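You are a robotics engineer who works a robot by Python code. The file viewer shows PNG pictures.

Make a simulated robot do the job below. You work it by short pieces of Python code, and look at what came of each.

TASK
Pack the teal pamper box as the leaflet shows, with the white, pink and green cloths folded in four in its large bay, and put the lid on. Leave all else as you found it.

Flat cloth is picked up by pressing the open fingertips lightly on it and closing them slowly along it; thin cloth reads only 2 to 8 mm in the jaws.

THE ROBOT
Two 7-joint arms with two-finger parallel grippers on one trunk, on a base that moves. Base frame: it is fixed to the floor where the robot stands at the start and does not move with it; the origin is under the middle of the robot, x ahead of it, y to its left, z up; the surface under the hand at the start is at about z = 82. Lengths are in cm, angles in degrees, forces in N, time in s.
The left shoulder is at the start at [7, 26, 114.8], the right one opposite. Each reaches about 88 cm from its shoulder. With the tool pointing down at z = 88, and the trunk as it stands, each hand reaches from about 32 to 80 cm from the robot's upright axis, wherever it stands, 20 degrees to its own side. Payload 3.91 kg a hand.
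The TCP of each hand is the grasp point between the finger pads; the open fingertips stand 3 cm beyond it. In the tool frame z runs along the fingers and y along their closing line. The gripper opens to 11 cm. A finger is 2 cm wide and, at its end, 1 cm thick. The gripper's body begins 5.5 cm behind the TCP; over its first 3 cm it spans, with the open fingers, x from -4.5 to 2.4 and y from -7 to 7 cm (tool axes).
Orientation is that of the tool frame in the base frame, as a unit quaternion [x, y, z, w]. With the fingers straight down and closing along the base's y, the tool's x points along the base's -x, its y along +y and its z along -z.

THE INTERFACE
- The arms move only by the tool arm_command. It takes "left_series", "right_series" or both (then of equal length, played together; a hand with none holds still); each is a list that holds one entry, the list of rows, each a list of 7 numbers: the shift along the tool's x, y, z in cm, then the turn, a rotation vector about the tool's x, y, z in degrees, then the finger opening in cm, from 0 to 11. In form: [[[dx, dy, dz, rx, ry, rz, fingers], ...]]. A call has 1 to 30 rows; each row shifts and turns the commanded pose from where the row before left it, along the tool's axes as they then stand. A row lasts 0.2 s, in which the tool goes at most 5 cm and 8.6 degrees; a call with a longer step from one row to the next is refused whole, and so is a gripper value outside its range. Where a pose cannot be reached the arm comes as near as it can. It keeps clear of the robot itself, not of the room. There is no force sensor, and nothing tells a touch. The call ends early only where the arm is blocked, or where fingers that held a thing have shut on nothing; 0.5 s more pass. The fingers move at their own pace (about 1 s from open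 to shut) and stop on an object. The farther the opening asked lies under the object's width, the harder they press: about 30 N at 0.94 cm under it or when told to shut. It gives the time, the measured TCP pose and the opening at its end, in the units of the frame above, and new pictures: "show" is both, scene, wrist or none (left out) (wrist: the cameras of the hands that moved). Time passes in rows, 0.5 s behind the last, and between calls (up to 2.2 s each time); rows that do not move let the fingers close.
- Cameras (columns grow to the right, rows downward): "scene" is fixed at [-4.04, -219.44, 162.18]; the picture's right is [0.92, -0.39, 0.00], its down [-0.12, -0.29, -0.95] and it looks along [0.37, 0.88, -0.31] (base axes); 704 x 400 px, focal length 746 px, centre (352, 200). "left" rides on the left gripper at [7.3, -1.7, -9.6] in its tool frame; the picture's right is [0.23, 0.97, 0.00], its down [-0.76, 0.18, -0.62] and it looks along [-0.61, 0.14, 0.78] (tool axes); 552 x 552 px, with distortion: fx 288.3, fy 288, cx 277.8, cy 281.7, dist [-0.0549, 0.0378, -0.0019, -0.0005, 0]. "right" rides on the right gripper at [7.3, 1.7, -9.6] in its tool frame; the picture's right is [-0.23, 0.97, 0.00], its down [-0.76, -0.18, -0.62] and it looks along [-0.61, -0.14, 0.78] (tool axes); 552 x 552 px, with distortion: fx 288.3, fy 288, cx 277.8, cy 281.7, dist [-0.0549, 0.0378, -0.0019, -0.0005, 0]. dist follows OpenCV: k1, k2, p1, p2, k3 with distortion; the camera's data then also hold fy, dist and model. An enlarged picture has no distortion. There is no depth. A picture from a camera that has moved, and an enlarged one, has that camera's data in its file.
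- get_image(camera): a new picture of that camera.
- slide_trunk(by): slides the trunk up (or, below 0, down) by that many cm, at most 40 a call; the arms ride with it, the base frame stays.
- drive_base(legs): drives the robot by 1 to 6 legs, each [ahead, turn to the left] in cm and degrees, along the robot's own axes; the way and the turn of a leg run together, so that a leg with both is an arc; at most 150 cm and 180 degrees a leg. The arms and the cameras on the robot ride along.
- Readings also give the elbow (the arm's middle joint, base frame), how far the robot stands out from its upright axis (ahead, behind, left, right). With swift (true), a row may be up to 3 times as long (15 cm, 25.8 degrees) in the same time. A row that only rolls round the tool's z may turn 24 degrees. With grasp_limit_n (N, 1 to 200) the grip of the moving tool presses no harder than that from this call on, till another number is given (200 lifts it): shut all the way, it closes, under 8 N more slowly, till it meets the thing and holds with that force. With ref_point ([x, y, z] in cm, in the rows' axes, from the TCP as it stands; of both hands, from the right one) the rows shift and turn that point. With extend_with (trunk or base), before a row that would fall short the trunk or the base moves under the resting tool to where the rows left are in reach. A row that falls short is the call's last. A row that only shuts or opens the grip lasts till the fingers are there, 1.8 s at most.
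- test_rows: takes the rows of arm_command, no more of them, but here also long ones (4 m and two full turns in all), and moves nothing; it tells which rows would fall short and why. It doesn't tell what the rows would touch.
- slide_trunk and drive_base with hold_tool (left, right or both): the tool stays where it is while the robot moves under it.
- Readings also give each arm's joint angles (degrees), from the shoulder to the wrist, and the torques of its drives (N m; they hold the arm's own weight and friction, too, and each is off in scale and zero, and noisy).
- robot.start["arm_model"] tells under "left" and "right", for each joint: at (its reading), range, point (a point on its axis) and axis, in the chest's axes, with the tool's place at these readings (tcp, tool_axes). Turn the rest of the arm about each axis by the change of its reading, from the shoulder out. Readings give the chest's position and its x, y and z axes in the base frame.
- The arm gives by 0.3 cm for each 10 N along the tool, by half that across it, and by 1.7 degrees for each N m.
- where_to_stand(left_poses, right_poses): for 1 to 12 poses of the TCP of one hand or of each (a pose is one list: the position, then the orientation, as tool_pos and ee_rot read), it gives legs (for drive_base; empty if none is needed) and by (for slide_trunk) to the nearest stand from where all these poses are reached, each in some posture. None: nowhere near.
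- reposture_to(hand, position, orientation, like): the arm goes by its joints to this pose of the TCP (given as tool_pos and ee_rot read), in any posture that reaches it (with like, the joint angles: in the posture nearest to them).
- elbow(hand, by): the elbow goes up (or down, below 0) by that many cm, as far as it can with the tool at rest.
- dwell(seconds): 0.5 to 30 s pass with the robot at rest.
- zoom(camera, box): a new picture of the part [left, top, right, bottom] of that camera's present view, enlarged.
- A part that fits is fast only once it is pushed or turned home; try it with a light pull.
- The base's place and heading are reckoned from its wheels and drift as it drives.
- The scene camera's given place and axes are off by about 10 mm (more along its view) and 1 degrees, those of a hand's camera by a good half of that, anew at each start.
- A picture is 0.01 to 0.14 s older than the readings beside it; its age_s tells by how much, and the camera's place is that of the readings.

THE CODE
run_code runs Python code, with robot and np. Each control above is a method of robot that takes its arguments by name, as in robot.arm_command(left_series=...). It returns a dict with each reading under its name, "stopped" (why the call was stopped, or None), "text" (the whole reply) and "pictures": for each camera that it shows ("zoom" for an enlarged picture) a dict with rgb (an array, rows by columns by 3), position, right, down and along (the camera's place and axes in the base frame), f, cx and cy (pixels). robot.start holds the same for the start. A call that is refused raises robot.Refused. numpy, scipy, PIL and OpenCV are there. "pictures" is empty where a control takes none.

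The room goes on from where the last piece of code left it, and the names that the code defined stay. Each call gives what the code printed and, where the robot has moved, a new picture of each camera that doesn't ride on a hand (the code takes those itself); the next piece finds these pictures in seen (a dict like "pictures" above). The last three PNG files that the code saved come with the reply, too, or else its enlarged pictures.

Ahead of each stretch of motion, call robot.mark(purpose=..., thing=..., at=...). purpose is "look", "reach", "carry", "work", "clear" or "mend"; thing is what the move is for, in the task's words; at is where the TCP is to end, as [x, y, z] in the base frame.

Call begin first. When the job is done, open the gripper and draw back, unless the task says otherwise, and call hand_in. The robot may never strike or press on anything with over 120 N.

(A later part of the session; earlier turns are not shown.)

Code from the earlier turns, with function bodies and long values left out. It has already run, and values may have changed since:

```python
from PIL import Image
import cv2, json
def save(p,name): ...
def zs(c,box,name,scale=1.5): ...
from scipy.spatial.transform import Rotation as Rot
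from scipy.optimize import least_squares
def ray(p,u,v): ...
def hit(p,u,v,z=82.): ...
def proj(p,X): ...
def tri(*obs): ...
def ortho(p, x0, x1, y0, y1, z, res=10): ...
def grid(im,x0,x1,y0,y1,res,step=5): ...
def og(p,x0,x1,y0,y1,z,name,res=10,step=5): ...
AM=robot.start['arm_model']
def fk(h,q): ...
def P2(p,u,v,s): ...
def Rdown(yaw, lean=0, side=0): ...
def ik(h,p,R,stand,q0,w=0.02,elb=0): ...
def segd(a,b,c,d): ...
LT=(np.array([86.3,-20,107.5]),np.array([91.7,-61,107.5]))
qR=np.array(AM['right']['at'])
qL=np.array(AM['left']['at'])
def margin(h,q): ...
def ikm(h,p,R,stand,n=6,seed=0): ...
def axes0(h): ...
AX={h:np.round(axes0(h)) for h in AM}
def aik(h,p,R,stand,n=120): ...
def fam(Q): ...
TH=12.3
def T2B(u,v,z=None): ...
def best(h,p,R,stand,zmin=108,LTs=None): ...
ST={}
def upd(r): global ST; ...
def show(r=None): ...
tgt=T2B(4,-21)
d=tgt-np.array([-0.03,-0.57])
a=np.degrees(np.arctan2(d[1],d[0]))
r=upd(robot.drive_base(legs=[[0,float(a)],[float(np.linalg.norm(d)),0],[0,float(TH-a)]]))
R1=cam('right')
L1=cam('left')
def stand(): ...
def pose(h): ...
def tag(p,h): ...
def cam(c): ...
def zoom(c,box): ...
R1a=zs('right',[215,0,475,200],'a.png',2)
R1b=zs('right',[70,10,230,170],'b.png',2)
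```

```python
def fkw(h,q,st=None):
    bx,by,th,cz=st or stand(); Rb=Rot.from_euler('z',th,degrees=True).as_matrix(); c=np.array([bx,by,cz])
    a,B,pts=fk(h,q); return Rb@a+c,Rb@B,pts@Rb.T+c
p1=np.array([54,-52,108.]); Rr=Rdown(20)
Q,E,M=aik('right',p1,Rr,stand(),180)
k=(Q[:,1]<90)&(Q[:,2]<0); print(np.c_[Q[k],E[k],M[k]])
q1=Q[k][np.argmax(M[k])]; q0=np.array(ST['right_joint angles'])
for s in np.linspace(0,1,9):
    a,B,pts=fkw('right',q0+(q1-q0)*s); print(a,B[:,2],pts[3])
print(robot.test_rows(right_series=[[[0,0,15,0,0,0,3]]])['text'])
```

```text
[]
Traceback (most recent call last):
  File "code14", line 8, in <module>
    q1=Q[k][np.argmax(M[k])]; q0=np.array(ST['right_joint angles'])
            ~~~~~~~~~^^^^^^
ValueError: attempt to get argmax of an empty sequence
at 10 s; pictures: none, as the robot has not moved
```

```python
def posts(h,p,R,st=None,step=6):
    r=aik(h,p,R,st or stand(),180)
    if r is None: print('none'); return
    Q,E,M=r
    for i in range(0,len(Q),step): print('  ',Q[i].round(0),E[i].round(0),round(M[i]))
for p in [(54,-52,108),(57,-56,104),(58,-56,98),(58,-56,88),(59,-41,88),(59,-41,96)]:
    print(p); posts('right',p,Rdown(20),step=4)
```

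```text
(54, -52, 108)
   [106. -23. 104. 134.  74.   5. 155.] [ 53. -22. 135.] 0
   [113. -21. 111. 134.  66.   7. 155.] [ 52. -23. 139.] 2
   [119. -18. 118. 134.  58.   9. 154.] [ 51. -25. 143.] 5
   [125. -15. 124. 134.  50.  10. 153.] [ 51. -28. 146.] 8
   [131. -11. 130. 134.  42.  11. 152.] [ 50. -30. 149.] 10
   [136.  -6. 135. 134.  34.  12. 150.] [ 49. -33. 151.] 10
   [140.  -1. 140. 134.  26.  13. 149.] [ 48. -37. 153.] 7
   [144.   4. 144. 134.  18.  14. 147.] [ 46. -41. 155.] 3
   [-20. 147. -18. 134. -23.  13. 139.] [ 41. -60. 154.] 0
   [-17. 140. -15. 134. -31.  12. 137.] [ 40. -64. 152.] 7
   [-15. 134. -12. 134. -40.  11. 136.] [ 39. -67. 150.] 10
   [-13. 127.  -9. 134. -48.  10. 135.] [ 38. -70. 147.] 10
   [-12. 121.  -6. 134. -56.   9. 134.] [ 37. -72. 144.] 10
   [-11. 114.  -3. 134. -64.   8. 133.] [ 37. -74. 140.] 10
   [-11. 107.   2. 134. -71.   6. 132.] [ 37. -76. 136.] 10
   [-13. 101.   9. 134. -79.   4. 132.] [ 36. -77. 133.] 5
(57, -56, 104)
   [ 93. -17.  98. 126.  83.  -2. 157.] [ 56. -25. 127.] 1
   [ 99. -15. 105. 126.  75.   0. 156.] [ 56. -26. 131.] 8
   [106. -13. 111. 126.  67.   3. 155.] [ 56. -27. 135.] 10
   [112. -11. 117. 126.  60.   5. 154.] [ 55. -29. 138.] 12
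   [117.  -8. 123. 126.  52.   7. 153.] [ 55. -31. 142.] 15
   [122.  -4. 128. 126.  44.   9. 151.] [ 54. -34. 145.] 18
   [127.   0. 133. 126.  36.  10. 149.] [ 53. -37. 147.] 14
   [132.   5. 137. 126.  28.  11. 147.] [ 52. -40. 149.] 10
   [136.  10. 142. 126.  20.  12. 145.] [ 51. -43. 151.] 5
   [140.  15. 146. 126.  12.  13. 143.] [ 49. -47. 152.] 1
   [-28. 144. -22. 126. -19.  13. 133.] [ 44. -61. 151.] 3
   [-25. 138. -19. 126. -27.  12. 131.] [ 43. -64. 149.] 9
   [-22. 132. -16. 126. -35.  10. 129.] [ 41. -67. 147.] 15
   [-19. 125. -13. 126. -43.   9. 127.] [ 40. -70. 145.] 18
   [-17. 119. -10. 126. -51.   7. 125.] [ 39. -73. 142.] 18
   [-15. 113.  -8. 126. -59.   5. 124.] [ 38. -75. 139.] 18
   [-13. 106.  -5. 126. -66.   3. 123.] [ 37. -76. 135.] 18
   [-11. 100.  -2. 126. -74.   1. 122.] [ 36. -77. 132.] 10
   [-12.  94.   4. 126. -81.  -2. 121.] [ 36. -78. 128.] 3
(58, -56, 98)
   [ 83. -17.  99. 122.  84. -11. 160.] [ 56. -25. 121.] 0
   [ 90. -15. 106. 122.  76.  -9. 160.] [ 56. -26. 125.] 8
   [ 96. -13. 113. 122.  69.  -6. 159.] [ 57. -27. 128.] 10
   [102. -11. 119. 122.  61.  -4. 158.] [ 57. -29. 132.] 12
   [107.  -7. 124. 122.  54.  -1. 156.] [ 57. -31. 135.] 16
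   [112.  -3. 130. 122.  47.   1. 154.] [ 57. -33. 138.] 17
   [117.   1. 135. 122.  39.   3. 152.] [ 56. -36. 141.] 12
   [121.   6. 139. 122.  31.   4. 150.] [ 56. -39. 143.] 8
   [125.  10. 144. 122.  24.   6. 148.] [ 55. -43. 145.] 3
   [ 125.   85. -144.  122.  -72.   -7.  120.] [ 38. -77. 127.] 3
   [ 36.  86. -50. 122. -80. -10. 119.] [ 36. -78. 123.] 4
   [-41. 144. -19. 122. -12.   7. 135.] [ 49. -59. 147.] 3
   [-38. 138. -16. 122. -19.   6. 133.] [ 48. -62. 146.] 9
   [-36. 132. -13. 122. -27.   5. 130.] [ 46. -66. 144.] 15
   [-34. 126.  -9. 122. -35.   4. 128.] [ 45. -69. 142.] 21
   [-33. 120.  -6. 122. -43.   2. 126.] [ 43. -71. 140.] 22
   [-32. 113.  -1. 122. -50.  -0. 124.] [ 42. -73. 137.] 22
   [-32. 107.   4. 122. -58.  -2. 122.] [ 40. -75. 134.] 22
   [-36. 101.  12. 122. -65.  -5. 121.] [ 39. -76. 130.] 19
   [-55.  95.  36. 122. -72.  -7. 120.] [ 38. -77. 127.] 11
(58, -56, 88)
   [ 68. -17. 100. 115.  84. -26. 167.] [ 53. -26. 111.] 0
   [ 74. -16. 107. 115.  77. -23. 167.] [ 54. -26. 115.] 5
   [ 80. -14. 114. 115.  70. -20. 166.] [ 56. -27. 118.] 6
   [ 86. -11. 120. 115.  63. -17. 164.] [ 57. -28. 121.] 8
   [ 91.  -8. 126. 115.  56. -14. 162.] [ 58. -30. 124.] 10
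   [ 95.  -4. 132. 115.  49. -11. 160.] [ 59. -32. 127.] 12
   [100.   1. 137. 115.  43.  -9. 158.] [ 59. -35. 130.] 10
   [104.   5. 142. 115.  36.  -7. 155.] [ 59. -38. 132.] 5
   [107.  10. 147. 115.  29.  -5. 152.] [ 59. -41. 134.] 0
   [  89.   80. -124.  115.  -58.  -14.  116.] [ 41. -76. 124.] 23
   [ 52.  81. -82. 115. -64. -17. 115.] [ 39. -76. 121.] 20
   [ 20.  78. -46. 115. -71. -20. 113.] [ 37. -77. 117.] 13
   [  5.  74. -26. 115. -78. -24. 112.] [ 35. -76. 114.] 6
   [-61. 146. -15. 115.  -2.  -1. 139.] [ 56. -56. 138.] 1
   [-60. 140. -11. 115.  -9.  -2. 135.] [ 54. -59. 138.] 6
   [-58. 134.  -7. 115. -16.  -2. 132.] [ 52. -63. 137.] 8
   [-58. 128.  -2. 115. -23.  -4. 129.] [ 51. -66. 136.] 8
   [-58. 122.   3. 115. -30.  -5. 126.] [ 49. -68. 134.] 8
   [-59. 116.  10. 115. -37.  -7. 123.] [ 47. -71. 132.] 7
   [-63. 110.  18. 115. -44.  -9. 121.] [ 45. -73. 130.] 3
(59, -41, 88)
   [ 103.   49. -146.  118.  -45.  -11.  144.] [ 54. -62. 129.] 1
   [  97.   54. -135.  118.  -52.  -14.  142.] [ 53. -65. 126.] 12
   [  88.   58. -123.  118.  -59.  -16.  140.] [ 52. -66. 123.] 24
   [  77.   61. -109.  118.  -66.  -19.  139.] [ 50. -68. 120.] 18
   [ 64.  62. -92. 118. -73. -22. 138.] [ 48. -69. 117.] 11
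   [ 51.  61. -76. 118. -80. -25. 137.] [ 47. -69. 113.] 4
(59, -41, 96)
   [ 115.   53. -145.  124.  -53.   -5.  147.] [ 52. -65. 134.] 2
   [ 108.   58. -134.  124.  -61.   -7.  145.] [ 51. -67. 131.] 13
   [  98.   62. -121.  124.  -68.  -10.  144.] [ 50. -68. 127.] 16
   [  85.   64. -104.  124.  -75.  -12.  143.] [ 49. -69. 123.] 9
   [ 70.  65. -86. 124. -83. -15. 143.] [ 48. -70. 120.] 1
   [-55. 141.  16. 124. -34.  -1. 151.] [ 54. -58. 141.] 6
   [-58. 135.  22. 124. -42.  -2. 149.] [ 53. -61. 138.] 8
   [-62. 129.  30. 124. -49.  -4. 148.] [ 52. -64. 135.] 4
at 10 s; pictures: none, as the robot has not moved
```

```python
st=(*stand()[:3],134)
def posts(h,p,R,st=None,step=6,sel=None):
    r=aik(h,p,R,st or stand(),180)
    if r is None: print('none'); return
    Q,E,M=r
    if sel: k=sel(Q,E); Q,E,M=Q[k],E[k],M[k]
    for i in range(0,len(Q),step): print('  ',Q[i].round(0),E[i].round(0),round(M[i]))
    return Q,E,M
nf=lambda Q,E:(Q[:,1]<90)&(Q[:,2]<0)&(E[:,2]>100)
for p in [(56,-50,104),(58,-56,98),(58,-56,88),(59,-41,88),(59,-41,96)]:
    print(p); posts('right',p,Rdown(20),st,4,nf)
Q,E,M=posts('right',(56,-50,104),Rdown(20),st,100,nf)
q1=Q[np.argmax(M)]; q0=np.array(ST['right_joint angles'])
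for s in np.linspace(0,1,9):
    a,B,pts=fkw('right',q0+(q1-q0)*s,st); print(a,B[:,2],pts[3])
```

```text
(56, -50, 104)
   [ 118.   75. -145.  128.  -63.  -11.  132.] [ 43. -74. 137.] 2
   [  96.   79. -119.  128.  -71.  -13.  132.] [ 41. -75. 134.] 13
   [ 60.  80. -78. 128. -78. -15. 131.] [ 40. -76. 130.] 6
(58, -56, 98)
   [ 109.   78. -144.  117.  -56.  -12.  118.] [ 41. -75. 135.] 3
   [  80.   82. -110.  117.  -63.  -14.  117.] [ 39. -76. 131.] 21
   [ 35.  82. -61. 117. -70. -17. 115.] [ 38. -77. 128.] 14
   [ 11.  77. -32. 117. -77. -20. 114.] [ 36. -77. 125.] 7
   [  1.  72. -17. 117. -84. -24. 114.] [ 35. -76. 121.] 0
(58, -56, 88)
   [  91.   67. -144.  106.  -37.  -12.  117.] [ 47. -71. 132.] 3
   [  79.   72. -128.  106.  -44.  -15.  114.] [ 45. -73. 129.] 19
   [  62.   74. -105.  106.  -50.  -18.  111.] [ 42. -74. 127.] 34
   [ 40.  74. -79. 106. -56. -21. 109.] [ 40. -75. 124.] 28
   [ 21.  72. -56. 106. -62. -25. 106.] [ 38. -75. 122.] 22
   [  9.  68. -38. 106. -68. -28. 104.] [ 36. -75. 119.] 16
   [  1.  63. -26. 106. -74. -32. 103.] [ 34. -74. 116.] 10
   [ -3.  58. -17. 106. -80. -36. 102.] [ 32. -73. 113.] 4
(59, -41, 88)
   [  91.   44. -145.  108.  -37.  -14.  142.] [ 56. -60. 132.] 2
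   [  85.   49. -136.  108.  -43.  -17.  139.] [ 55. -62. 130.] 11
   [  78.   53. -125.  108.  -49.  -19.  136.] [ 53. -64. 127.] 22
   [  69.   56. -112.  108.  -55.  -22.  133.] [ 51. -65. 125.] 29
   [ 59.  57. -98. 108. -61. -26. 131.] [ 49. -67. 122.] 23
   [ 48.  57. -84. 108. -67. -29. 129.] [ 47. -67. 119.] 17
   [ 38.  56. -70. 108. -73. -33. 127.] [ 45. -67. 116.] 11
   [ 29.  53. -57. 108. -80. -37. 126.] [ 43. -67. 113.] 4
(59, -41, 96)
   [ 103.   49. -145.  117.  -45.  -12.  144.] [ 54. -62. 137.] 2
   [  96.   54. -135.  117.  -52.  -14.  142.] [ 53. -65. 134.] 12
   [  88.   58. -123.  117.  -59.  -16.  140.] [ 52. -66. 131.] 24
   [  77.   61. -109.  117.  -65.  -19.  139.] [ 50. -68. 128.] 19
   [ 64.  62. -92. 117. -72. -22. 138.] [ 48. -69. 125.] 12
   [ 51.  61. -76. 117. -79. -25. 137.] [ 47. -69. 122.] 5
   [ 118.   75. -145.  128.  -63.  -11.  132.] [ 43. -74. 137.] 2
[ 60.41 -42.13 131.58] [-0.  0. -1.] [ 43.57 -60.75 159.61]
[ 60.19 -53.8  131.4 ] [ 0.1  -0.02 -0.99] [ 37.02 -67.12 158.95]
[ 57.51 -62.66 127.87] [ 0.14 -0.01 -0.99] [ 31.6  -72.58 155.39]
[ 54.38 -67.17 121.46] [ 0.13  0.05 -0.99] [ 28.28 -76.63 149.81]
[ 52.16 -67.19 113.97] [ 0.1   0.12 -0.99] [ 27.54 -79.02 143.5 ]
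[ 51.08 -64.01 107.3 ] [ 0.05  0.18 -0.98] [ 29.32 -79.74 137.85]
[ 50.76 -59.72 102.54] [ 0.    0.19 -0.98] [ 32.98 -79.05 134.06]
[ 50.91 -56.49  99.86] [-0.02  0.13 -0.99] [ 37.5  -77.37 132.87]
[ 51.62 -55.91  99.16] [ 0. -0. -1.] [ 41.72 -75.19 134.49]
at 10 s; pictures: none, as the robot has not moved
```

```python
def rotm(ax,deg):
    return Rot.from_rotvec(np.radians(np.atleast_1d(deg))[:,None]*ax).as_matrix()
def aik(h,p,R,stand,n=115):
    bx,by,th,cz=stand; Rb=Rot.from_euler('z',th,degrees=True).as_matrix(); c=np.array([bx,by,cz])
    pl=Rb.T@(np.array(p,float)-c); Rl=Rb.T@R; ax=AX[h]; rg=np.array(AM[h]['range'])
    S=np.array([7,26.01 if h=='left' else -26.01,0]); W6=pl-19*Rl[:,2]
    F7=Rl@np.diag([-1.,1,-1]); g7=np.linspace(-172,172,n*2); g6=np.linspace(-115,115,93)
    def ev(q7,q6,sg):
        F5=F7@rotm(ax[6],-q7)@rotm(ax[5],-q6); W5=W6+7.75*F5[:,:,2]
        s=np.einsum('nji,nj->ni',F5,S-W5); r=np.hypot(s[:,1],s[:,2])*sg
        return np.hypot(s[:,0]-3.1,r-23.22)-37.957,s,r,F5,W5
    A,B=np.meshgrid(g7,g6,indexing='ij'); out=[];El=[]
    for sg in (1,-1):
        res=ev(A.ravel(),B.ravel(),sg)[0].reshape(A.shape)
        i,j=np.nonzero(res[:,:-1]*res[:,1:]<0); q7=g7[i]; q6=g6[j]+(g6[1]-g6[0])*res[i,j]/(res[i,j]-res[i,j+1])
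        i,j=np.nonzero(res[:-1]*res[1:]<0); q7=np.r_[q7,g7[i]+(g7[1]-g7[0])*res[i,j]/(res[i,j]-res[i+1,j])]; q6=np.r_[q6,g6[j]]
        if not len(q7): continue
        _,s,r,F5,W5=ev(q7,q6,sg)
        q5=np.degrees(np.arctan2(s[:,1]*sg,s[:,2]*sg))*ax[4][0]
        F4=F5@rotm(ax[4],-q5)
        q4=np.degrees(np.arctan2(s[:,0]-3.1,r-23.22)-np.arctan2(-3.1,37.83))
        F3=F4@rotm(ax[3],-q4); a=ax[:3]; names=''.join('XYZ'[int(np.argmax(abs(v)))] for v in a)
        e=Rot.from_matrix(F3).as_euler(names,degrees=True); e2=np.stack([e[:,0]+180,180-e[:,1],e[:,2]+180],1)
        el=(W5+F4@np.array([3.1,0,23.22]))@Rb.T+c
        for x in (e,e2):
            out.append(np.c_[((x*a.sum(1)+180)%360)-180,q4,q5,q6,q7]); El.append(el)
    if not out: return None
    Q=np.vstack(out); El=np.vstack(El); M=np.minimum(Q-rg[:,0],rg[:,1]-Q).min(1); ok=M>0
    if not ok.any(): return None
    Q,El,M=Q[ok],El[ok],M[ok]; o=np.lexsort((Q[:,2],Q[:,1]>90))
    return Q[o],El[o],M[o]
r=aik('right',[44.03,-35.66,112.36],Rdown(0),(0,0,0,114.79)); i=np.argmin(np.abs(r[0]-qR).sum(1)); print(r[0][i],r[1][i])
r=aik('left',[42.76,42.82,111.54],Rdown(0),(0,0,0,114.79)); i=np.argmin(np.abs(r[0]-qL).sum(1)); print(r[0][i],r[1][i])
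for cz in (126,134):
  st=(*stand()[:3],cz)
  for p in [(56,-50,104),(58,-56,88),(59,-41,88),(59,-41,96)]:
    print(cz,p); posts('right',p,Rdown(20),st,5,lambda Q,E:(E[:,2]>105)&((Q[:,2]<0)|(Q[:,1]>90)))
```

```text
[-26.67 139.84  41.56 114.02 -72.1   40.   150.03] [ 22.64 -48.83 140.77]
[-18.4  137.98  24.01 112.34 -67.36  39.84 138.95] [ 18.83  50.4  141.37]
126 (56, -50, 104)
   [-33. 136.   7. 131. -41.   9. 147.] [ 46. -63. 148.] 11
126 (58, -56, 88)
   [ 109.   67. -145.  113.  -53.   -7.  126.] [ 47. -71. 129.] 2
   [  86.   73. -111.  112.  -67.  -10.  123.] [ 45. -73. 124.] 17
   [-61. 145. -13. 115.  -4.  -2. 138.] [ 55. -57. 138.] 2
   [-60. 133.   0. 114. -22.  -2. 134.] [ 52. -63. 136.] 6
   [-62. 123.  14. 114. -37.  -4. 130.] [ 50. -67. 133.] 4
126 (59, -41, 88)
   [ 106.   39. -147.  116.  -43.   -7.  153.] [ 57. -57. 132.] 0
   [  94.   48. -123.  115.  -61.  -10.  149.] [ 55. -61. 126.] 23
   [ 76.  52. -95. 114. -79. -14. 146.] [ 54. -63. 120.] 5
126 (59, -41, 96)
   [ 117.   43. -141.  123.  -53.    0.  156.] [ 55. -59. 137.] 6
   [-57. 145.  23. 123. -38.   1. 158.] [ 55. -55. 141.] 2
134 (56, -50, 104)
   [ 109.   66. -125.  127.  -72.   -4.  143.] [ 48. -71. 138.] 12
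134 (58, -56, 88)
   [  94.   61. -144.  104.  -40.   -9.  123.] [ 50. -68. 133.] 3
   [  83.   66. -126.  103.  -49.  -12.  119.] [ 48. -70. 130.] 21
   [  66.   69. -100.  102.  -59.  -15.  115.] [ 46. -72. 127.] 25
   [ 50.  69. -77. 101. -67. -18. 113.] [ 44. -72. 124.] 17
   [ 33.  66. -53. 100. -77. -22. 109.] [ 42. -72. 120.] 7
134 (59, -41, 88)
   [  93.   38. -145.  107.  -38.  -11.  148.] [ 58. -55. 133.] 2
   [  87.   43. -131.  106.  -48.  -13.  144.] [ 57. -58. 130.] 16
   [  78.   47. -115.  105.  -59.  -17.  140.] [ 55. -61. 127.] 25
   [ 68.  50. -98. 104. -68. -20. 137.] [ 53. -62. 123.] 16
   [ 54.  49. -77. 103. -80. -25. 134.] [ 51. -62. 119.] 4
134 (59, -41, 96)
   [ 106.   39. -147.  116.  -43.   -7.  153.] [ 57. -57. 140.] 0
   [  94.   48. -123.  115.  -61.  -10.  149.] [ 55. -61. 134.] 23
   [ 76.  52. -95. 114. -79. -14. 146.] [ 54. -63. 128.] 5
at 10 s; pictures: none, as the robot has not moved
```

```python
from scipy.spatial.transform import Slerp
CMD={}
def sync(h=None):
    for k in ([h] if h else ['left','right']):
        p,R=pose(k); g=CMD[k][2] if k in CMD else 11.
        CMD[k]=[p,R,g]
robot.mark(purpose='reach',thing='long divider',at=[56,-50,104])
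upd(robot.slide_trunk(by=8))
qt=Rot.from_matrix(Rdown(20)).as_quat()
r=upd(robot.reposture_to(hand='right',position=[56,-50,104],orientation=[float(x) for x in qt],like=[105,66,-122,127,-72,-4,143])); show(); sync()
R2=cam('right'); save(R2,'a.png')
```

```text
t 16.9; stopped None; left_tool_pos [38.48, 33.16, 130.5]; left_finger_gap 11.0; left_joint angles [-18.6, 138.1, 23.6, 112.7, -66.6, 39.6, 139.4]; right_tool_pos [56.02, -50.0, 103.94]; right_finger_gap 11.0; right_joint angles [103.5, 67.3, -116.8, 126.8, -75.6, -4.3, 143.2]; right_elbow [47.5, -70.8, 136.7]; robot x, y, heading [8.43, -19.38, 15.1]; chest position [8.57, -19.43, 134.08];
at 17 s; pictures: scene, a.png
```

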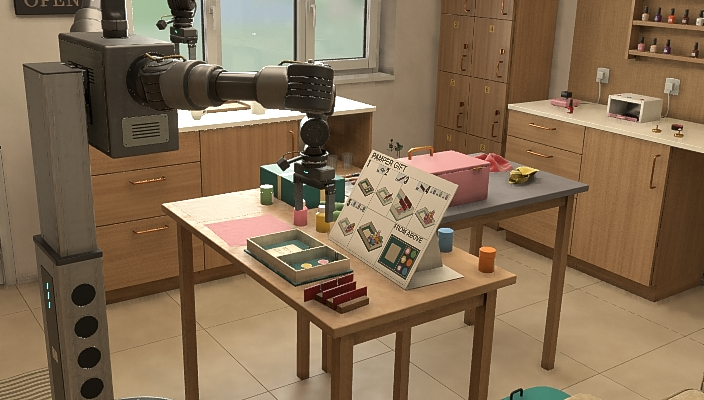

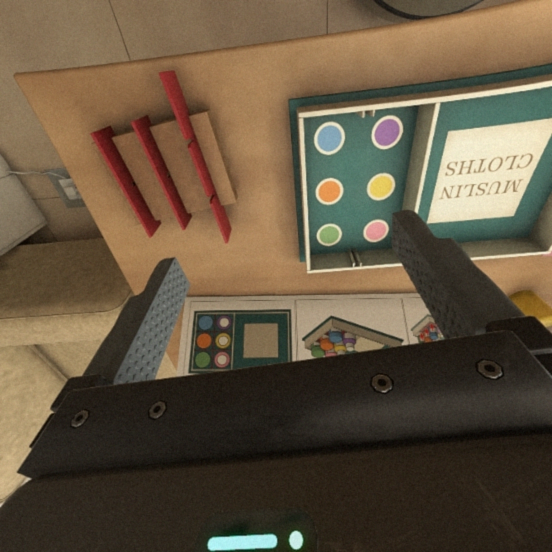

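```python
R2a=zs('right',[275,75,475,285],'a.png',2)
R2b=zs('right',[70,60,260,250],'b.png',2)
R2f=zs('right',[130,180,450,400],'c.png',2)
```

```text
at 17 s; pictures: a.png, b.png, c.png
```

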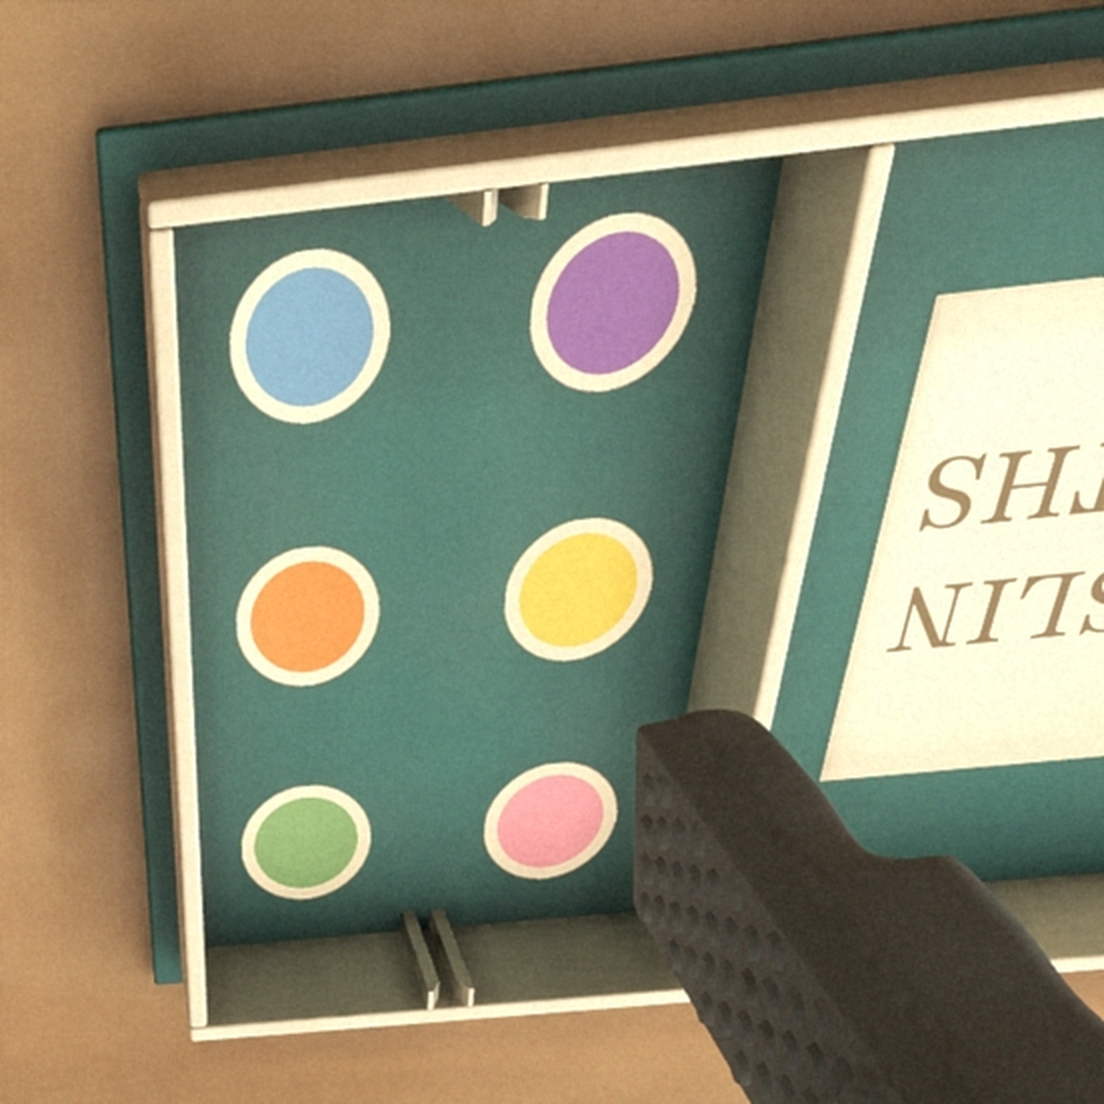

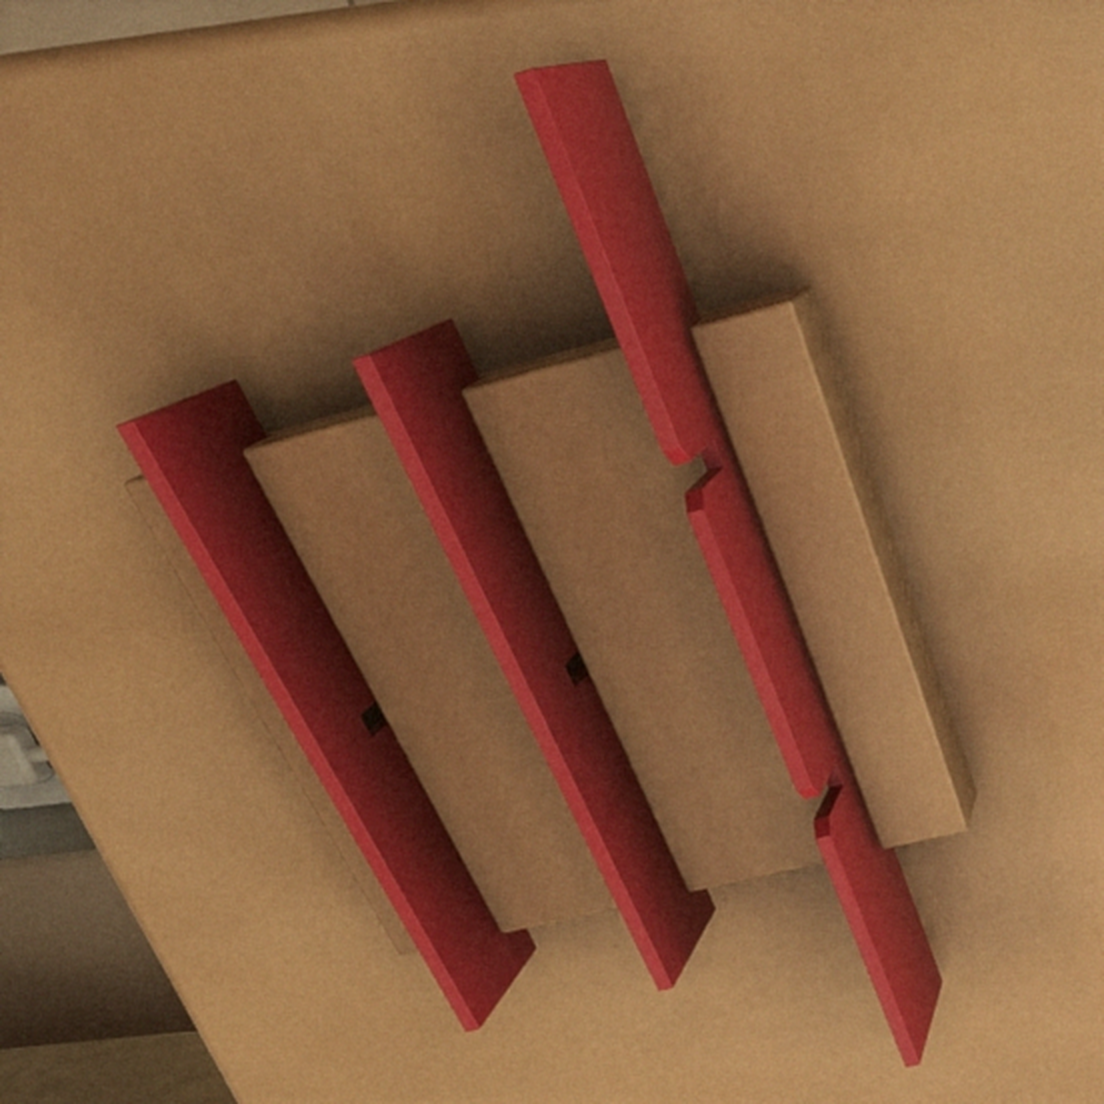

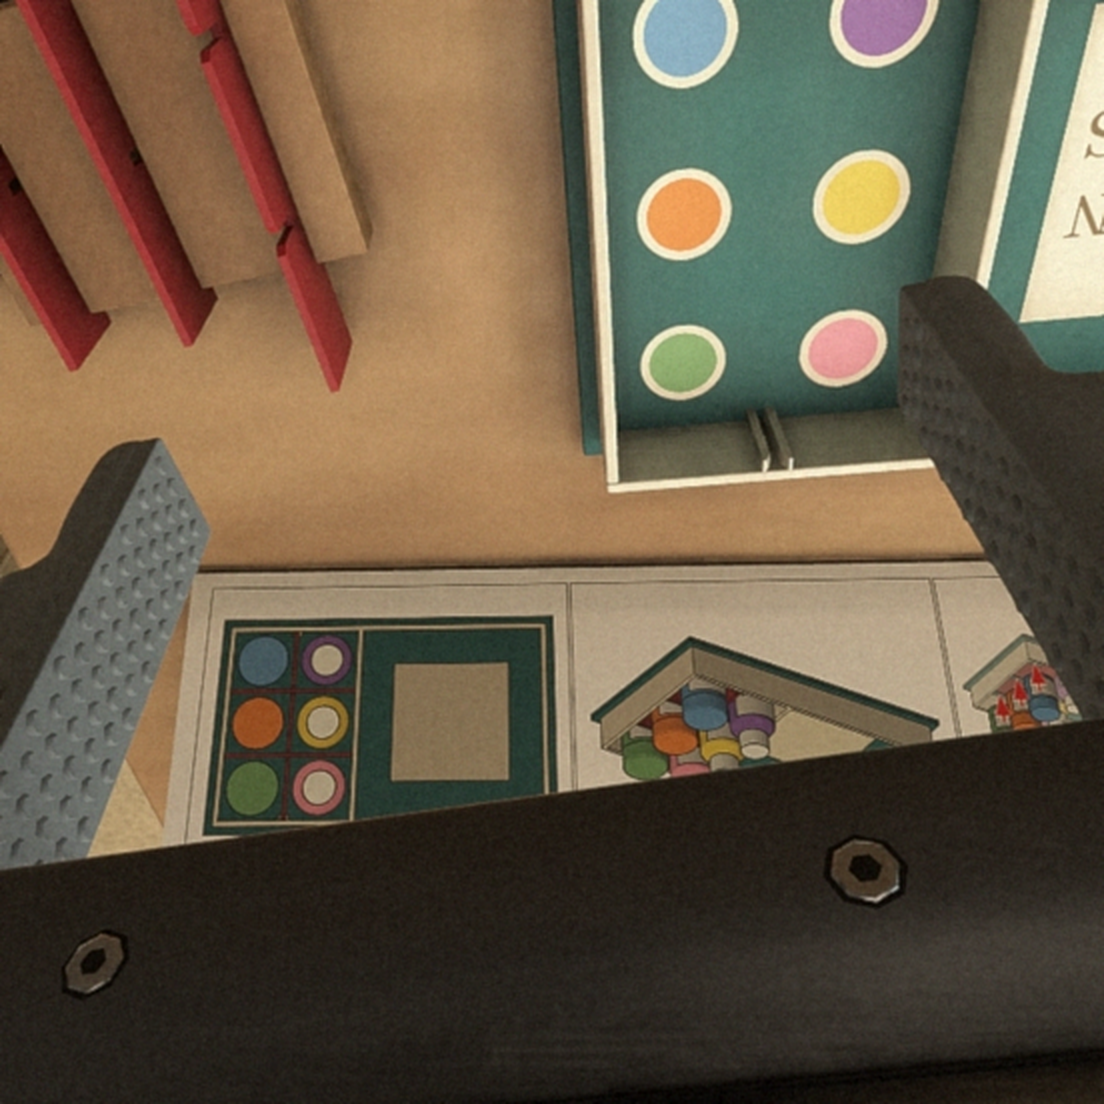

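```python
COR={'left':np.zeros(6),'right':np.zeros(6),'scene':np.zeros(6)}
def Rc(p): return np.stack([p['right'],p['down'],p['along']],1)
def fix(p,c=None):
    c=COR[p.get('h','scene')] if c is None else c
    R=Rc(p); U,_,Vt=np.linalg.svd(R); R=U@Vt
    q=dict(p); q['position']=p['position']+R@c[:3]; R=R@Rot.from_rotvec(np.radians(c[3:])).as_matrix()
    q['right'],q['down'],q['along']=R.T; return q
def dots(p,guess,s=2):
    out={}; im=p['rgb'].astype(float)
    for k,(u,v) in guess.items():
        u,v=int(u/s),int(v/s); c=np.median(im[v-2:v+3,u-2:u+3].reshape(-1,3),0)
        ring=(im[...,0]>170)&(im[...,1]>170)&(im[...,2]>140)
        m=(np.linalg.norm(cv2.GaussianBlur(im,(0,0),0.7)-c,axis=2)<38).astype(np.uint8)
        n,lab=cv2.connectedComponents(m,connectivity=4); mm=(lab==lab[v,u]); ys,xs=np.nonzero(mm)
        out[k]=((xs.mean()+.5)*s-.5,(ys.mean()+.5)*s-.5)
    return out
F1a=dots(R1a,dict(blue=(184,293),purple=(350,253),orange=(218,478),yellow=(373,443),green=(248,636),pink=(391,607)))
F2a=dots(R2a,dict(blue=(309,336),purple=(613,302),orange=(308,616),yellow=(578,589),green=(306,842),pink=(551,821)))
print(F1a,F2a)
F1a.update(NR=(57,199),FR=(185,756),PN=(443,121),lab1=(534,228),lab4=(549,563),gN=(252,167),gF=(332,719))
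F2a.update(NR=(147,203),FR=(192,1040),PN=(883,146),lab1=(937,294),lab4=(821,780),gN=(518,187),gF=(452,1006))
F1b=dict(Ln=(457,104),Lf=(876,1000),An=(360,364),Af=(658,942),Bn=(186,443),Bf=(507,998),Lnb=(530,118),Lfb=(911,960),Anb=(436,360),Afb=(708,904),Bnb=(274,434),Bfb=(563,958))
F2b=dict(Ln=(522,73),Lf=(913,1065),An=(361,361),Af=(666,989),Bn=(125,426),Bf=(473,1030),Lnb=(607,60),Lfb=(942,983),Anb=(453,320),Afb=(715,910),Bnb=(237,380),Bfb=(535,947))
def totool(p):
    q=dict(p); R=p['tR']; q['position']=R.T@(p['position']-p['tp'])
    for k in ('right','down','along'): q[k]=R.T@p[k]
    return q
for p in (R1a,R2a): t=totool(p); print(t['position'],Rc(t).T.round(4).tolist())
t=totool(R2f)
for (u,v),y in (((160,439),-5.5),((211,530),-5.5),((901,289),5.5),((899,404),5.5)):
    o,d=ray(*P2(t,u,v,2)); print(o+d*(y-o[1])/d[1], o+d*(3-o[2])/d[2])
for k in F1a: print(k,tri(P2(R1a,*F1a[k],2),P2(R2a,*F2a[k],2)))
for k in F1b: print(k,tri(P2(R1b,*F1b[k],2),P2(R2b,*F2b[k],2)))
```

```text
{'blue': (np.float64(183.4426433915212), np.float64(293.1633416458853)), 'purple': (np.float64(350.5520094562648), np.float64(252.85618597320726)), 'orange': (np.float64(217.97039827771798), np.float64(477.95532831001077)), 'yellow': (np.float64(372.53363006923837), np.float64(443.6256181998022)), 'green': (np.float64(247.59498680738787), np.float64(637.2493403693932)), 'pink': (np.float64(392.0631929046563), np.float64(608.4135254988913))} {'blue': (np.float64(309.058001189768), np.float64(336.5029744199881)), 'purple': (np.float64(612.5672556283841), np.float64(302.49829011114275)), 'orange': (np.float64(307.30682302771856), np.float64(616.1434968017057)), 'yellow': (np.float64(578.0052125100241), np.float64(589.5665597433841)), 'green': (np.float64(305.6222285389426), np.float64(842.8877202956226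)), 'pink': (np.float64(550.3588356517259), np.float64(821.7601751674395))}
[ 7.25  1.73 -9.56] [[-0.2288, 0.9736, 0.0006], [-0.7615, -0.1786, -0.6232], [-0.6064, -0.143, 0.7822]]
[ 7.26  1.72 -9.56] [[-0.2288, 0.9735, -0.0009], [-0.7614, -0.1796, -0.6229], [-0.6066, -0.1418, 0.7823]]
[ 0.27 -5.5   3.14] [ 0.35 -5.42  3.  ]
[-1.63 -5.5   3.17] [-1.51 -5.4   3.  ]
[0.58 5.5  2.48] [0.29 5.66 3.  ]
[-1.25  5.5   2.48] [-1.62  5.66  3.  ]
blue (array([ 54.43, -45.03,  82.25]), [0.04, 0.04])
purple (array([ 53.18, -39.49,  82.28]), [0.04, 0.04])
orange (array([ 59.77, -43.83,  82.31]), [0.05, 0.05])
yellow (array([ 58.52, -38.3 ,  82.35]), [0.05, 0.05])
green (array([ 65.12, -42.62,  82.35]), [0.05, 0.05])
pink (array([ 63.9 , -37.06,  82.32]), [0.05, 0.05])
NR (array([ 52.19, -48.7 ,  85.38]), [0.05, 0.05])
FR (array([ 68.67, -44.95,  85.77]), [0.07, 0.07])
PN (array([ 50.03, -37.19,  85.53]), [0.03, 0.03])
lab1 (array([ 52.33, -33.54,  82.35]), [0.03, 0.03])
lab4 (array([ 62.12, -31.28,  82.35]), [0.05, 0.05])
gN (array([ 51.25, -42.78,  85.51]), [0.04, 0.04])
gF (array([ 67.05, -39.3 ,  85.79]), [0.01, 0.01])
Ln (array([ 50.66, -59.95,  85.79]), [0.08, 0.08])
Lf (array([ 65.75, -54.6 ,  85.69]), [0.06, 0.06])
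An (array([ 54.44, -62.7 ,  86.08]), [0.07, 0.07])
Af (array([ 64.66, -59.29,  85.69]), [0.02, 0.02])
Bn (array([ 55.78, -66.47,  86.02]), [0.05, 0.05])
Bf (array([ 65.96, -63.01,  85.75]), [0.05, 0.05])
Lnb (array([ 50.63, -59.9 ,  82.14]), [0.03, 0.03])
Lfb (array([ 65.68, -54.46,  82.43]), [0.06, 0.06])
Anb (array([ 54.45, -62.74,  82.29]), [0.05, 0.05])
Afb (array([ 64.59, -59.12,  82.4 ]), [0.04, 0.04])
Bnb (array([ 55.79, -66.49,  82.31]), [0.06, 0.06])
Bfb (array([ 65.94, -62.93,  82.29]), [0.06, 0.06])
at 17 s; pictures: none, as the robot has not moved
```

```python
OBS=[]  # (picture, name, u, v, sigma_px) in picture pixels
def add(p,F,s=2,sig=0.8):
    for k,(u,v) in F.items(): OBS.append((p,k,(u+.5)/s-.5,(v+.5)/s-.5,0.25 if k in ('blue','purple','orange','yellow','green','pink') else sig))
add(R1a,F1a); add(R2a,F2a); add(R1b,F1b); add(R2b,F2b)
TOOLOBS=[(totool(R2f),(sx*0.95,y,3.0),(u+.5)/2-.5,(v+.5)/2-.5) for (u,v),sx,y in (((160,439),1,-5.5),((211,530),-1,-5.5),((901,289),1,5.5),((899,404),-1,5.5))]
FLAT=[['blue','purple','orange','yellow','green','pink','lab1','lab4'],['NR','FR','PN','gN','gF'],['Ln','Lf','An','Af','Bn','Bf'],['Lnb','Lfb','Anb','Afb','Bnb','Bfb']]
def BA(h='right',verbose=True):
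    names=sorted({o[1] for o in OBS}); names=[n for n in names if sum(o[1]==n for o in OBS)>1]
    obs=[o for o in OBS if o[1] in names]
    views=[]; vid=[]
    for o in obs:
        key=tuple(np.round(o[0]['position'],0))
        j=[i for i,v in enumerate(views) if np.linalg.norm(np.array(v)-o[0]['position'])<0.3]
        if not j: views.append(o[0]['position']); j=[len(views)-1]
        vid.append(j[0])
    X0=np.array([tri(*[(o[0],o[2],o[3]) for o in obs if o[1]==n])[0] for n in names]); nv=len(views)
    pics={id(o[0]):(o[0],v) for o,v in zip(obs,vid)}
    def f(x):
        c=x[:6]; dv=x[6:6+6*nv].reshape(nv,6); fo=x[6+6*nv:9+6*nv]; X=dict(zip(names,x[9+6*nv:].reshape(-1,3))); r=[]
        fp={k:fix(p,c+dv[v]) for k,(p,v) in pics.items()}
        for o in obs: r.extend((proj(fp[id(o[0])],X[o[1]])[0]-o[2:4])/o[4])
        for p,P,u,v in TOOLOBS: r.extend((proj(fix(p,c),np.array(P)+fo*[1,0,1]+[0,np.sign(P[1])*fo[1],0])[0]-(u,v))/1.0)
        for g in FLAT:
            z=np.array([X[k][2] for k in g if k in X]); r.extend((z-z.mean())/0.02)
        r.extend(c/np.array([.5,.5,.5,.6,.6,.6])); r.extend((dv/np.array([.05,.05,.05,.08,.08,.08])).ravel()); r.extend(fo/np.array([0.1,0.05,0.1]))
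        return np.array(r)
    s=least_squares(f,np.r_[COR[h],np.zeros(6*nv+3),X0.ravel()],loss='soft_l1',f_scale=2)
    COR[h]=s.x[:6]; X=dict(zip(names,s.x[9+6*nv:].reshape(-1,3)))
    if verbose:
        print('cor',s.x[:6],'sd',np.sqrt(np.diag(np.linalg.inv(s.jac.T@s.jac)))[:6],'rms',np.sqrt(np.mean(s.fun**2)),'finger',s.x[6+6*nv:9+6*nv]); print(s.x[6:6+6*nv].reshape(nv,6))
    return X
X=BA()
for k,v in X.items(): print(k,v)
def yawof(a,b): d=b-a; return np.degrees(np.arctan2(d[1],d[0])), np.linalg.norm(d[:2]), (a+b)/2
for a,b in (('Ln','Lf'),('Lnb','Lfb'),('An','Af'),('Bn','Bf'),('gN','gF'),('blue','green'),('purple','pink'),('NR','FR'),('orange','yellow')): print(a,b,yawof(X[a],X[b]))
```

```text
cor [-0.21 -0.46 -0.27 -0.06 -0.11 -0.35] sd [0.08 0.11 0.15 0.18 0.27 0.14] rms 0.3468962059373904 finger [-0.02  0.01 -0.  ]
[[-0.    0.01  0.    0.01 -0.01  0.  ]
 [ 0.01 -0.01 -0.   -0.01  0.01 -0.01]]
Af [ 64.23 -59.66  85.75]
Afb [ 64.22 -59.56  82.32]
An [ 54.09 -63.29  85.75]
Anb [ 54.05 -63.18  82.32]
Bf [ 65.58 -63.41  85.75]
Bfb [ 65.56 -63.34  82.32]
Bn [ 55.45 -67.06  85.75]
Bnb [ 55.41 -66.95  82.32]
FR [ 68.24 -45.32  85.67]
Lf [ 65.3  -54.98  85.75]
Lfb [ 65.3  -54.88  82.32]
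Ln [ 50.26 -60.42  85.75]
Lnb [ 50.22 -60.29  82.32]
NR [ 51.72 -49.13  85.67]
PN [ 49.54 -37.72  85.67]
blue [ 53.95 -45.49  82.38]
gF [ 66.57 -39.65  85.67]
gN [ 50.78 -43.26  85.67]
green [ 64.61 -43.05  82.38]
lab1 [ 51.81 -34.05  82.38]
lab4 [ 61.56 -31.77  82.38]
orange [ 59.27 -44.27  82.38]
pink [ 63.36 -37.52  82.37]
purple [ 52.68 -39.99  82.38]
yellow [ 58.   -38.76  82.38]
Ln Lf (np.float64(19.87645252187762), np.float64(15.992044560261139), array([ 57.78, -57.7 ,  85.75]))
Lnb Lfb (np.float64(19.735912358340457), np.float64(16.019876633753075), array([ 57.76, -57.59,  82.32]))
An Af (np.float64(19.660596425329345), np.float64(10.767776504487658), array([ 59.16, -61.48,  85.75]))
Bn Bf (np.float64(19.827739737815925), np.float64(10.771398264614096), array([ 60.51, -65.24,  85.75]))
gN gF (np.float64(12.877377633467482), np.float64(16.203958064231028), array([ 58.67, -41.45,  85.67]))
blue green (np.float64(12.913231503590794), np.float64(10.942315894107216), array([ 59.28, -44.27,  82.38]))
purple pink (np.float64(12.997372565480402), np.float64(10.959667321246044), array([ 58.02, -38.75,  82.38]))
NR FR (np.float64(12.98535294812629), np.float64(16.95594196601789), array([ 59.98, -47.23,  85.67]))
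orange yellow (np.float64(102.93341925285394), np.float64(5.647392289398841), array([ 58.64, -41.52,  82.38]))
at 17 s; pictures: none, as the robot has not moved
```

```python
def mkpath(start,wps,v=4.0,w=7.5,acc=1.6,blend=4.0,n=None):
    """start,(p,R,g) waypoints -> list of (p,R,g) samples, corners rounded, eased"""
    W=[start]
    for wp in wps:
        p,R,g=(list(wp)+[None,None])[:3]
        W.append([np.array(p,float) if p is not None else W[-1][0],W[-1][1] if R is None else R,W[-1][2] if g is None else g])
    P=np.array([a[0] for a in W]); Rs=Rot.from_matrix([a[1] for a in W]); G=np.array([a[2] for a in W],float)
    L=np.maximum(np.maximum(np.linalg.norm(np.diff(P,axis=0),axis=1),np.degrees((Rs[:-1].inv()*Rs[1:]).magnitude())*v/w),1e-3)
    S=np.r_[0,np.cumsum(L)]; sl=Slerp(S,Rs)
    def at(s):
        s=min(max(s,0),S[-1]); p=np.array([np.interp(s,S,P[:,k]) for k in range(3)])
        for i in range(1,len(W)-1):
            b=min(blend,L[i-1]/2,L[i]/2)
            if abs(s-S[i])<b:
                t=(s-S[i]+b)/(2*b); A=P[i]+(P[i-1]-P[i])*b/L[i-1]; B=P[i]+(P[i+1]-P[i])*b/L[i]
                p=(1-t)**2*A+2*t*(1-t)*P[i]+t*t*B
        return p,sl(s).as_matrix(),float(np.interp(s,S,G))
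    N=n or 1
    while True:
        k=np.arange(N); sp=np.minimum(v,acc*np.minimum(k+0.6,N-k-0.4))
        if sp.sum()>=S[-1] or n: break
        N+=1
    return [at(s) for s in np.cumsum(sp)/sp.sum()*S[-1]]
def torows(start,samples):
    rows=[]; p0,R0=start[0],start[1]
    for p,R,g in samples:
        rows.append([float(x) for x in np.r_[R0.T@(p-p0),np.degrees(Rot.from_matrix(R0.T@R).as_rotvec()),np.clip(g,0,11)]]); p0,R0=p,R
    return rows
def play(S,test=False,**kw):
    """S: dict hand->samples"""
    N=max(len(s) for s in S.values())
    for h in S: S[h]=S[h]+[S[h][-1]]*(N-len(S[h]))
    rows={h:torows(CMD[h],S[h]) for h in S}
    if test:
        for i in range(1):
            print(N,robot.test_rows(**{h+'_series':[rows[h][:30]] for h in S})['text'])
        return
    nch=-(-N//30); sz=-(-N//nch)
    for i in range(0,N,sz):
        r=upd(robot.arm_command(**{h+'_series':[rows[h][i:i+sz]] for h in S},**kw))
        for h in S: CMD[h]=list(S[h][min(i+sz,N)-1])
        if r['stopped']:
            print('STOPPED',r['text']); sync(); return r
    for h in S:
        p,R=pose(h); print(h,'rows',N,'at',p,'err',p-CMD[h][0],'rot',np.degrees(Rot.from_matrix(R@CMD[h][1].T).as_rotvec()),'gap',ST[h+'_finger_gap'],'q',ST[h+'_joint angles'],'trunk',ST['chest position'][2])
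    extra=[l for l in r['text'].split('\n') if not any(l.startswith(x) for x in ('t:','left_','right_','trunk travel','robot x','stands out','chest'))]
    if extra: print(extra)
    return r
def go(h,*wps,test=False,v=4.0,w=7.5,acc=1.6,blend=4.0,hold=0,**kw):
    s=mkpath(CMD[h],wps,v,w,acc,blend); s=s+[s[-1]]*hold
    return play({h:s},test,**kw)
def grip(h,g,**kw):
    return play({h:[(CMD[h][0],CMD[h][1],g)]},**kw)
def mark(purpose,thing,at): robot.mark(purpose=purpose,thing=thing,at=[round(float(x),2) for x in at])
mark('reach','long divider',[57.78,-57.65,87.3])
go('right',([57.78,-57.65,93],Rdown(19.8),2.6))
R3=cam('right'); save(R3,'a.png')
```

```text
right rows 6 at [ 57.76 -57.63  92.99] err [-0.02  0.02 -0.01] rot [-0.09 -0.13  0.12] gap 2.6 q [87.4, 72.3, -120.0, 108.3, -59.0, -10.6, 118.8] trunk 134.08
["right joints allow a turn about the tool's z of: [50.0, -290.0]"]
at 19 s; pictures: scene, a.png
```

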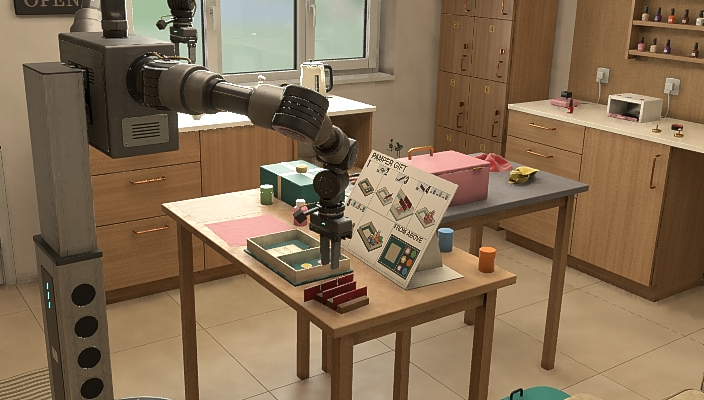

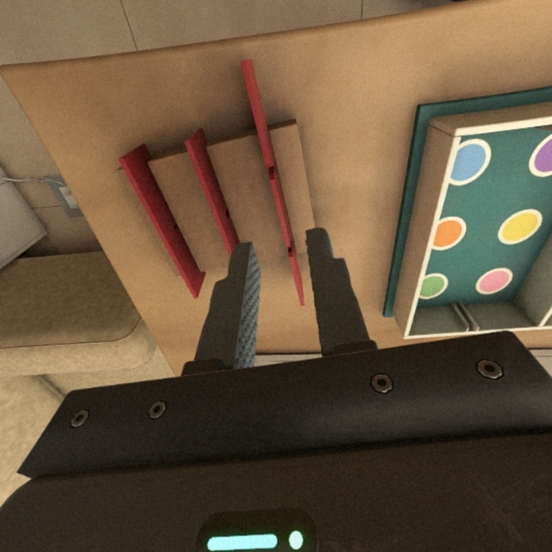

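```python
def ov(p,pts,name,s=2,lab=True,lines=()):
    im=cv2.resize(p['rgb'],None,fx=s,fy=s,interpolation=cv2.INTER_CUBIC); q=fix(p); out={}
    for k,P in pts.items():
        u,v=(proj(q,P)[0]+.5)*s-.5
        if 0<=u<im.shape[1] and 0<=v<im.shape[0]:
            out[k]=(round(u,1),round(v,1)); cv2.circle(im,(int(u*16),int(v*16)),5*16,(0,255,255),1,cv2.LINE_AA,4)
            if lab: cv2.putText(im,k,(int(u)+7,int(v)-7),0,.5,(0,255,255),1)
    for Ls in lines:
        uv=(proj(q,np.array(Ls))+.5)*s-.5; cv2.polylines(im,[np.int32(uv*16)],False,(0,255,255),1,cv2.LINE_AA,4)
    Image.fromarray(im).save(name); return {k:(float(a),float(b)) for k,(a,b) in out.items()}
def fingerpts(h):
    p,R=pose(h); g=ST[h+'_finger_gap']/2
    return {'f%d%d'%(i,j):p+R@np.array([sx*.95,sy*g,3]) for i,sx in enumerate((1,-1)) for j,sy in enumerate((1,-1))}
R3b=zoom('right',[100,50,360,310]); R3a=zoom('right',[362,110,552,345])
print(ov(R3b,{**X,**fingerpts('right')},'a.png')); print(ov(R3a,X,'b.png'))
```

```text
{'Af': (615.2, 1017.0), 'Afb': (636.6, 908.7), 'An': (369.1, 389.2), 'Anb': (434.7, 332.5), 'Bf': (411.3, 1052.6), 'Bfb': (452.4, 942.2), 'Bn': (88.0, 462.4), 'Bnb': (192.3, 397.3), 'Lf': (858.8, 1083.0), 'Lfb': (853.2, 972.4), 'Ln': (607.4, 46.0), 'Lnb': (643.1, 39.5), 'f00': (864.3, 768.8), 'f01': (649.0, 812.3), 'f10': (890.0, 900.3), 'f11': (690.2, 937.4)}
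{'FR': (364.6, 1068.6), 'NR': (615.8, 85.7), 'blue': (665.8, 245.1), 'gF': (691.5, 1035.7), 'green': (492.7, 826.1), 'orange': (566.6, 578.7), 'pink': (796.1, 803.8), 'purple': (1082.1, 201.7), 'yellow': (917.4, 548.0)}
at 19 s; pictures: a.png, b.png
```

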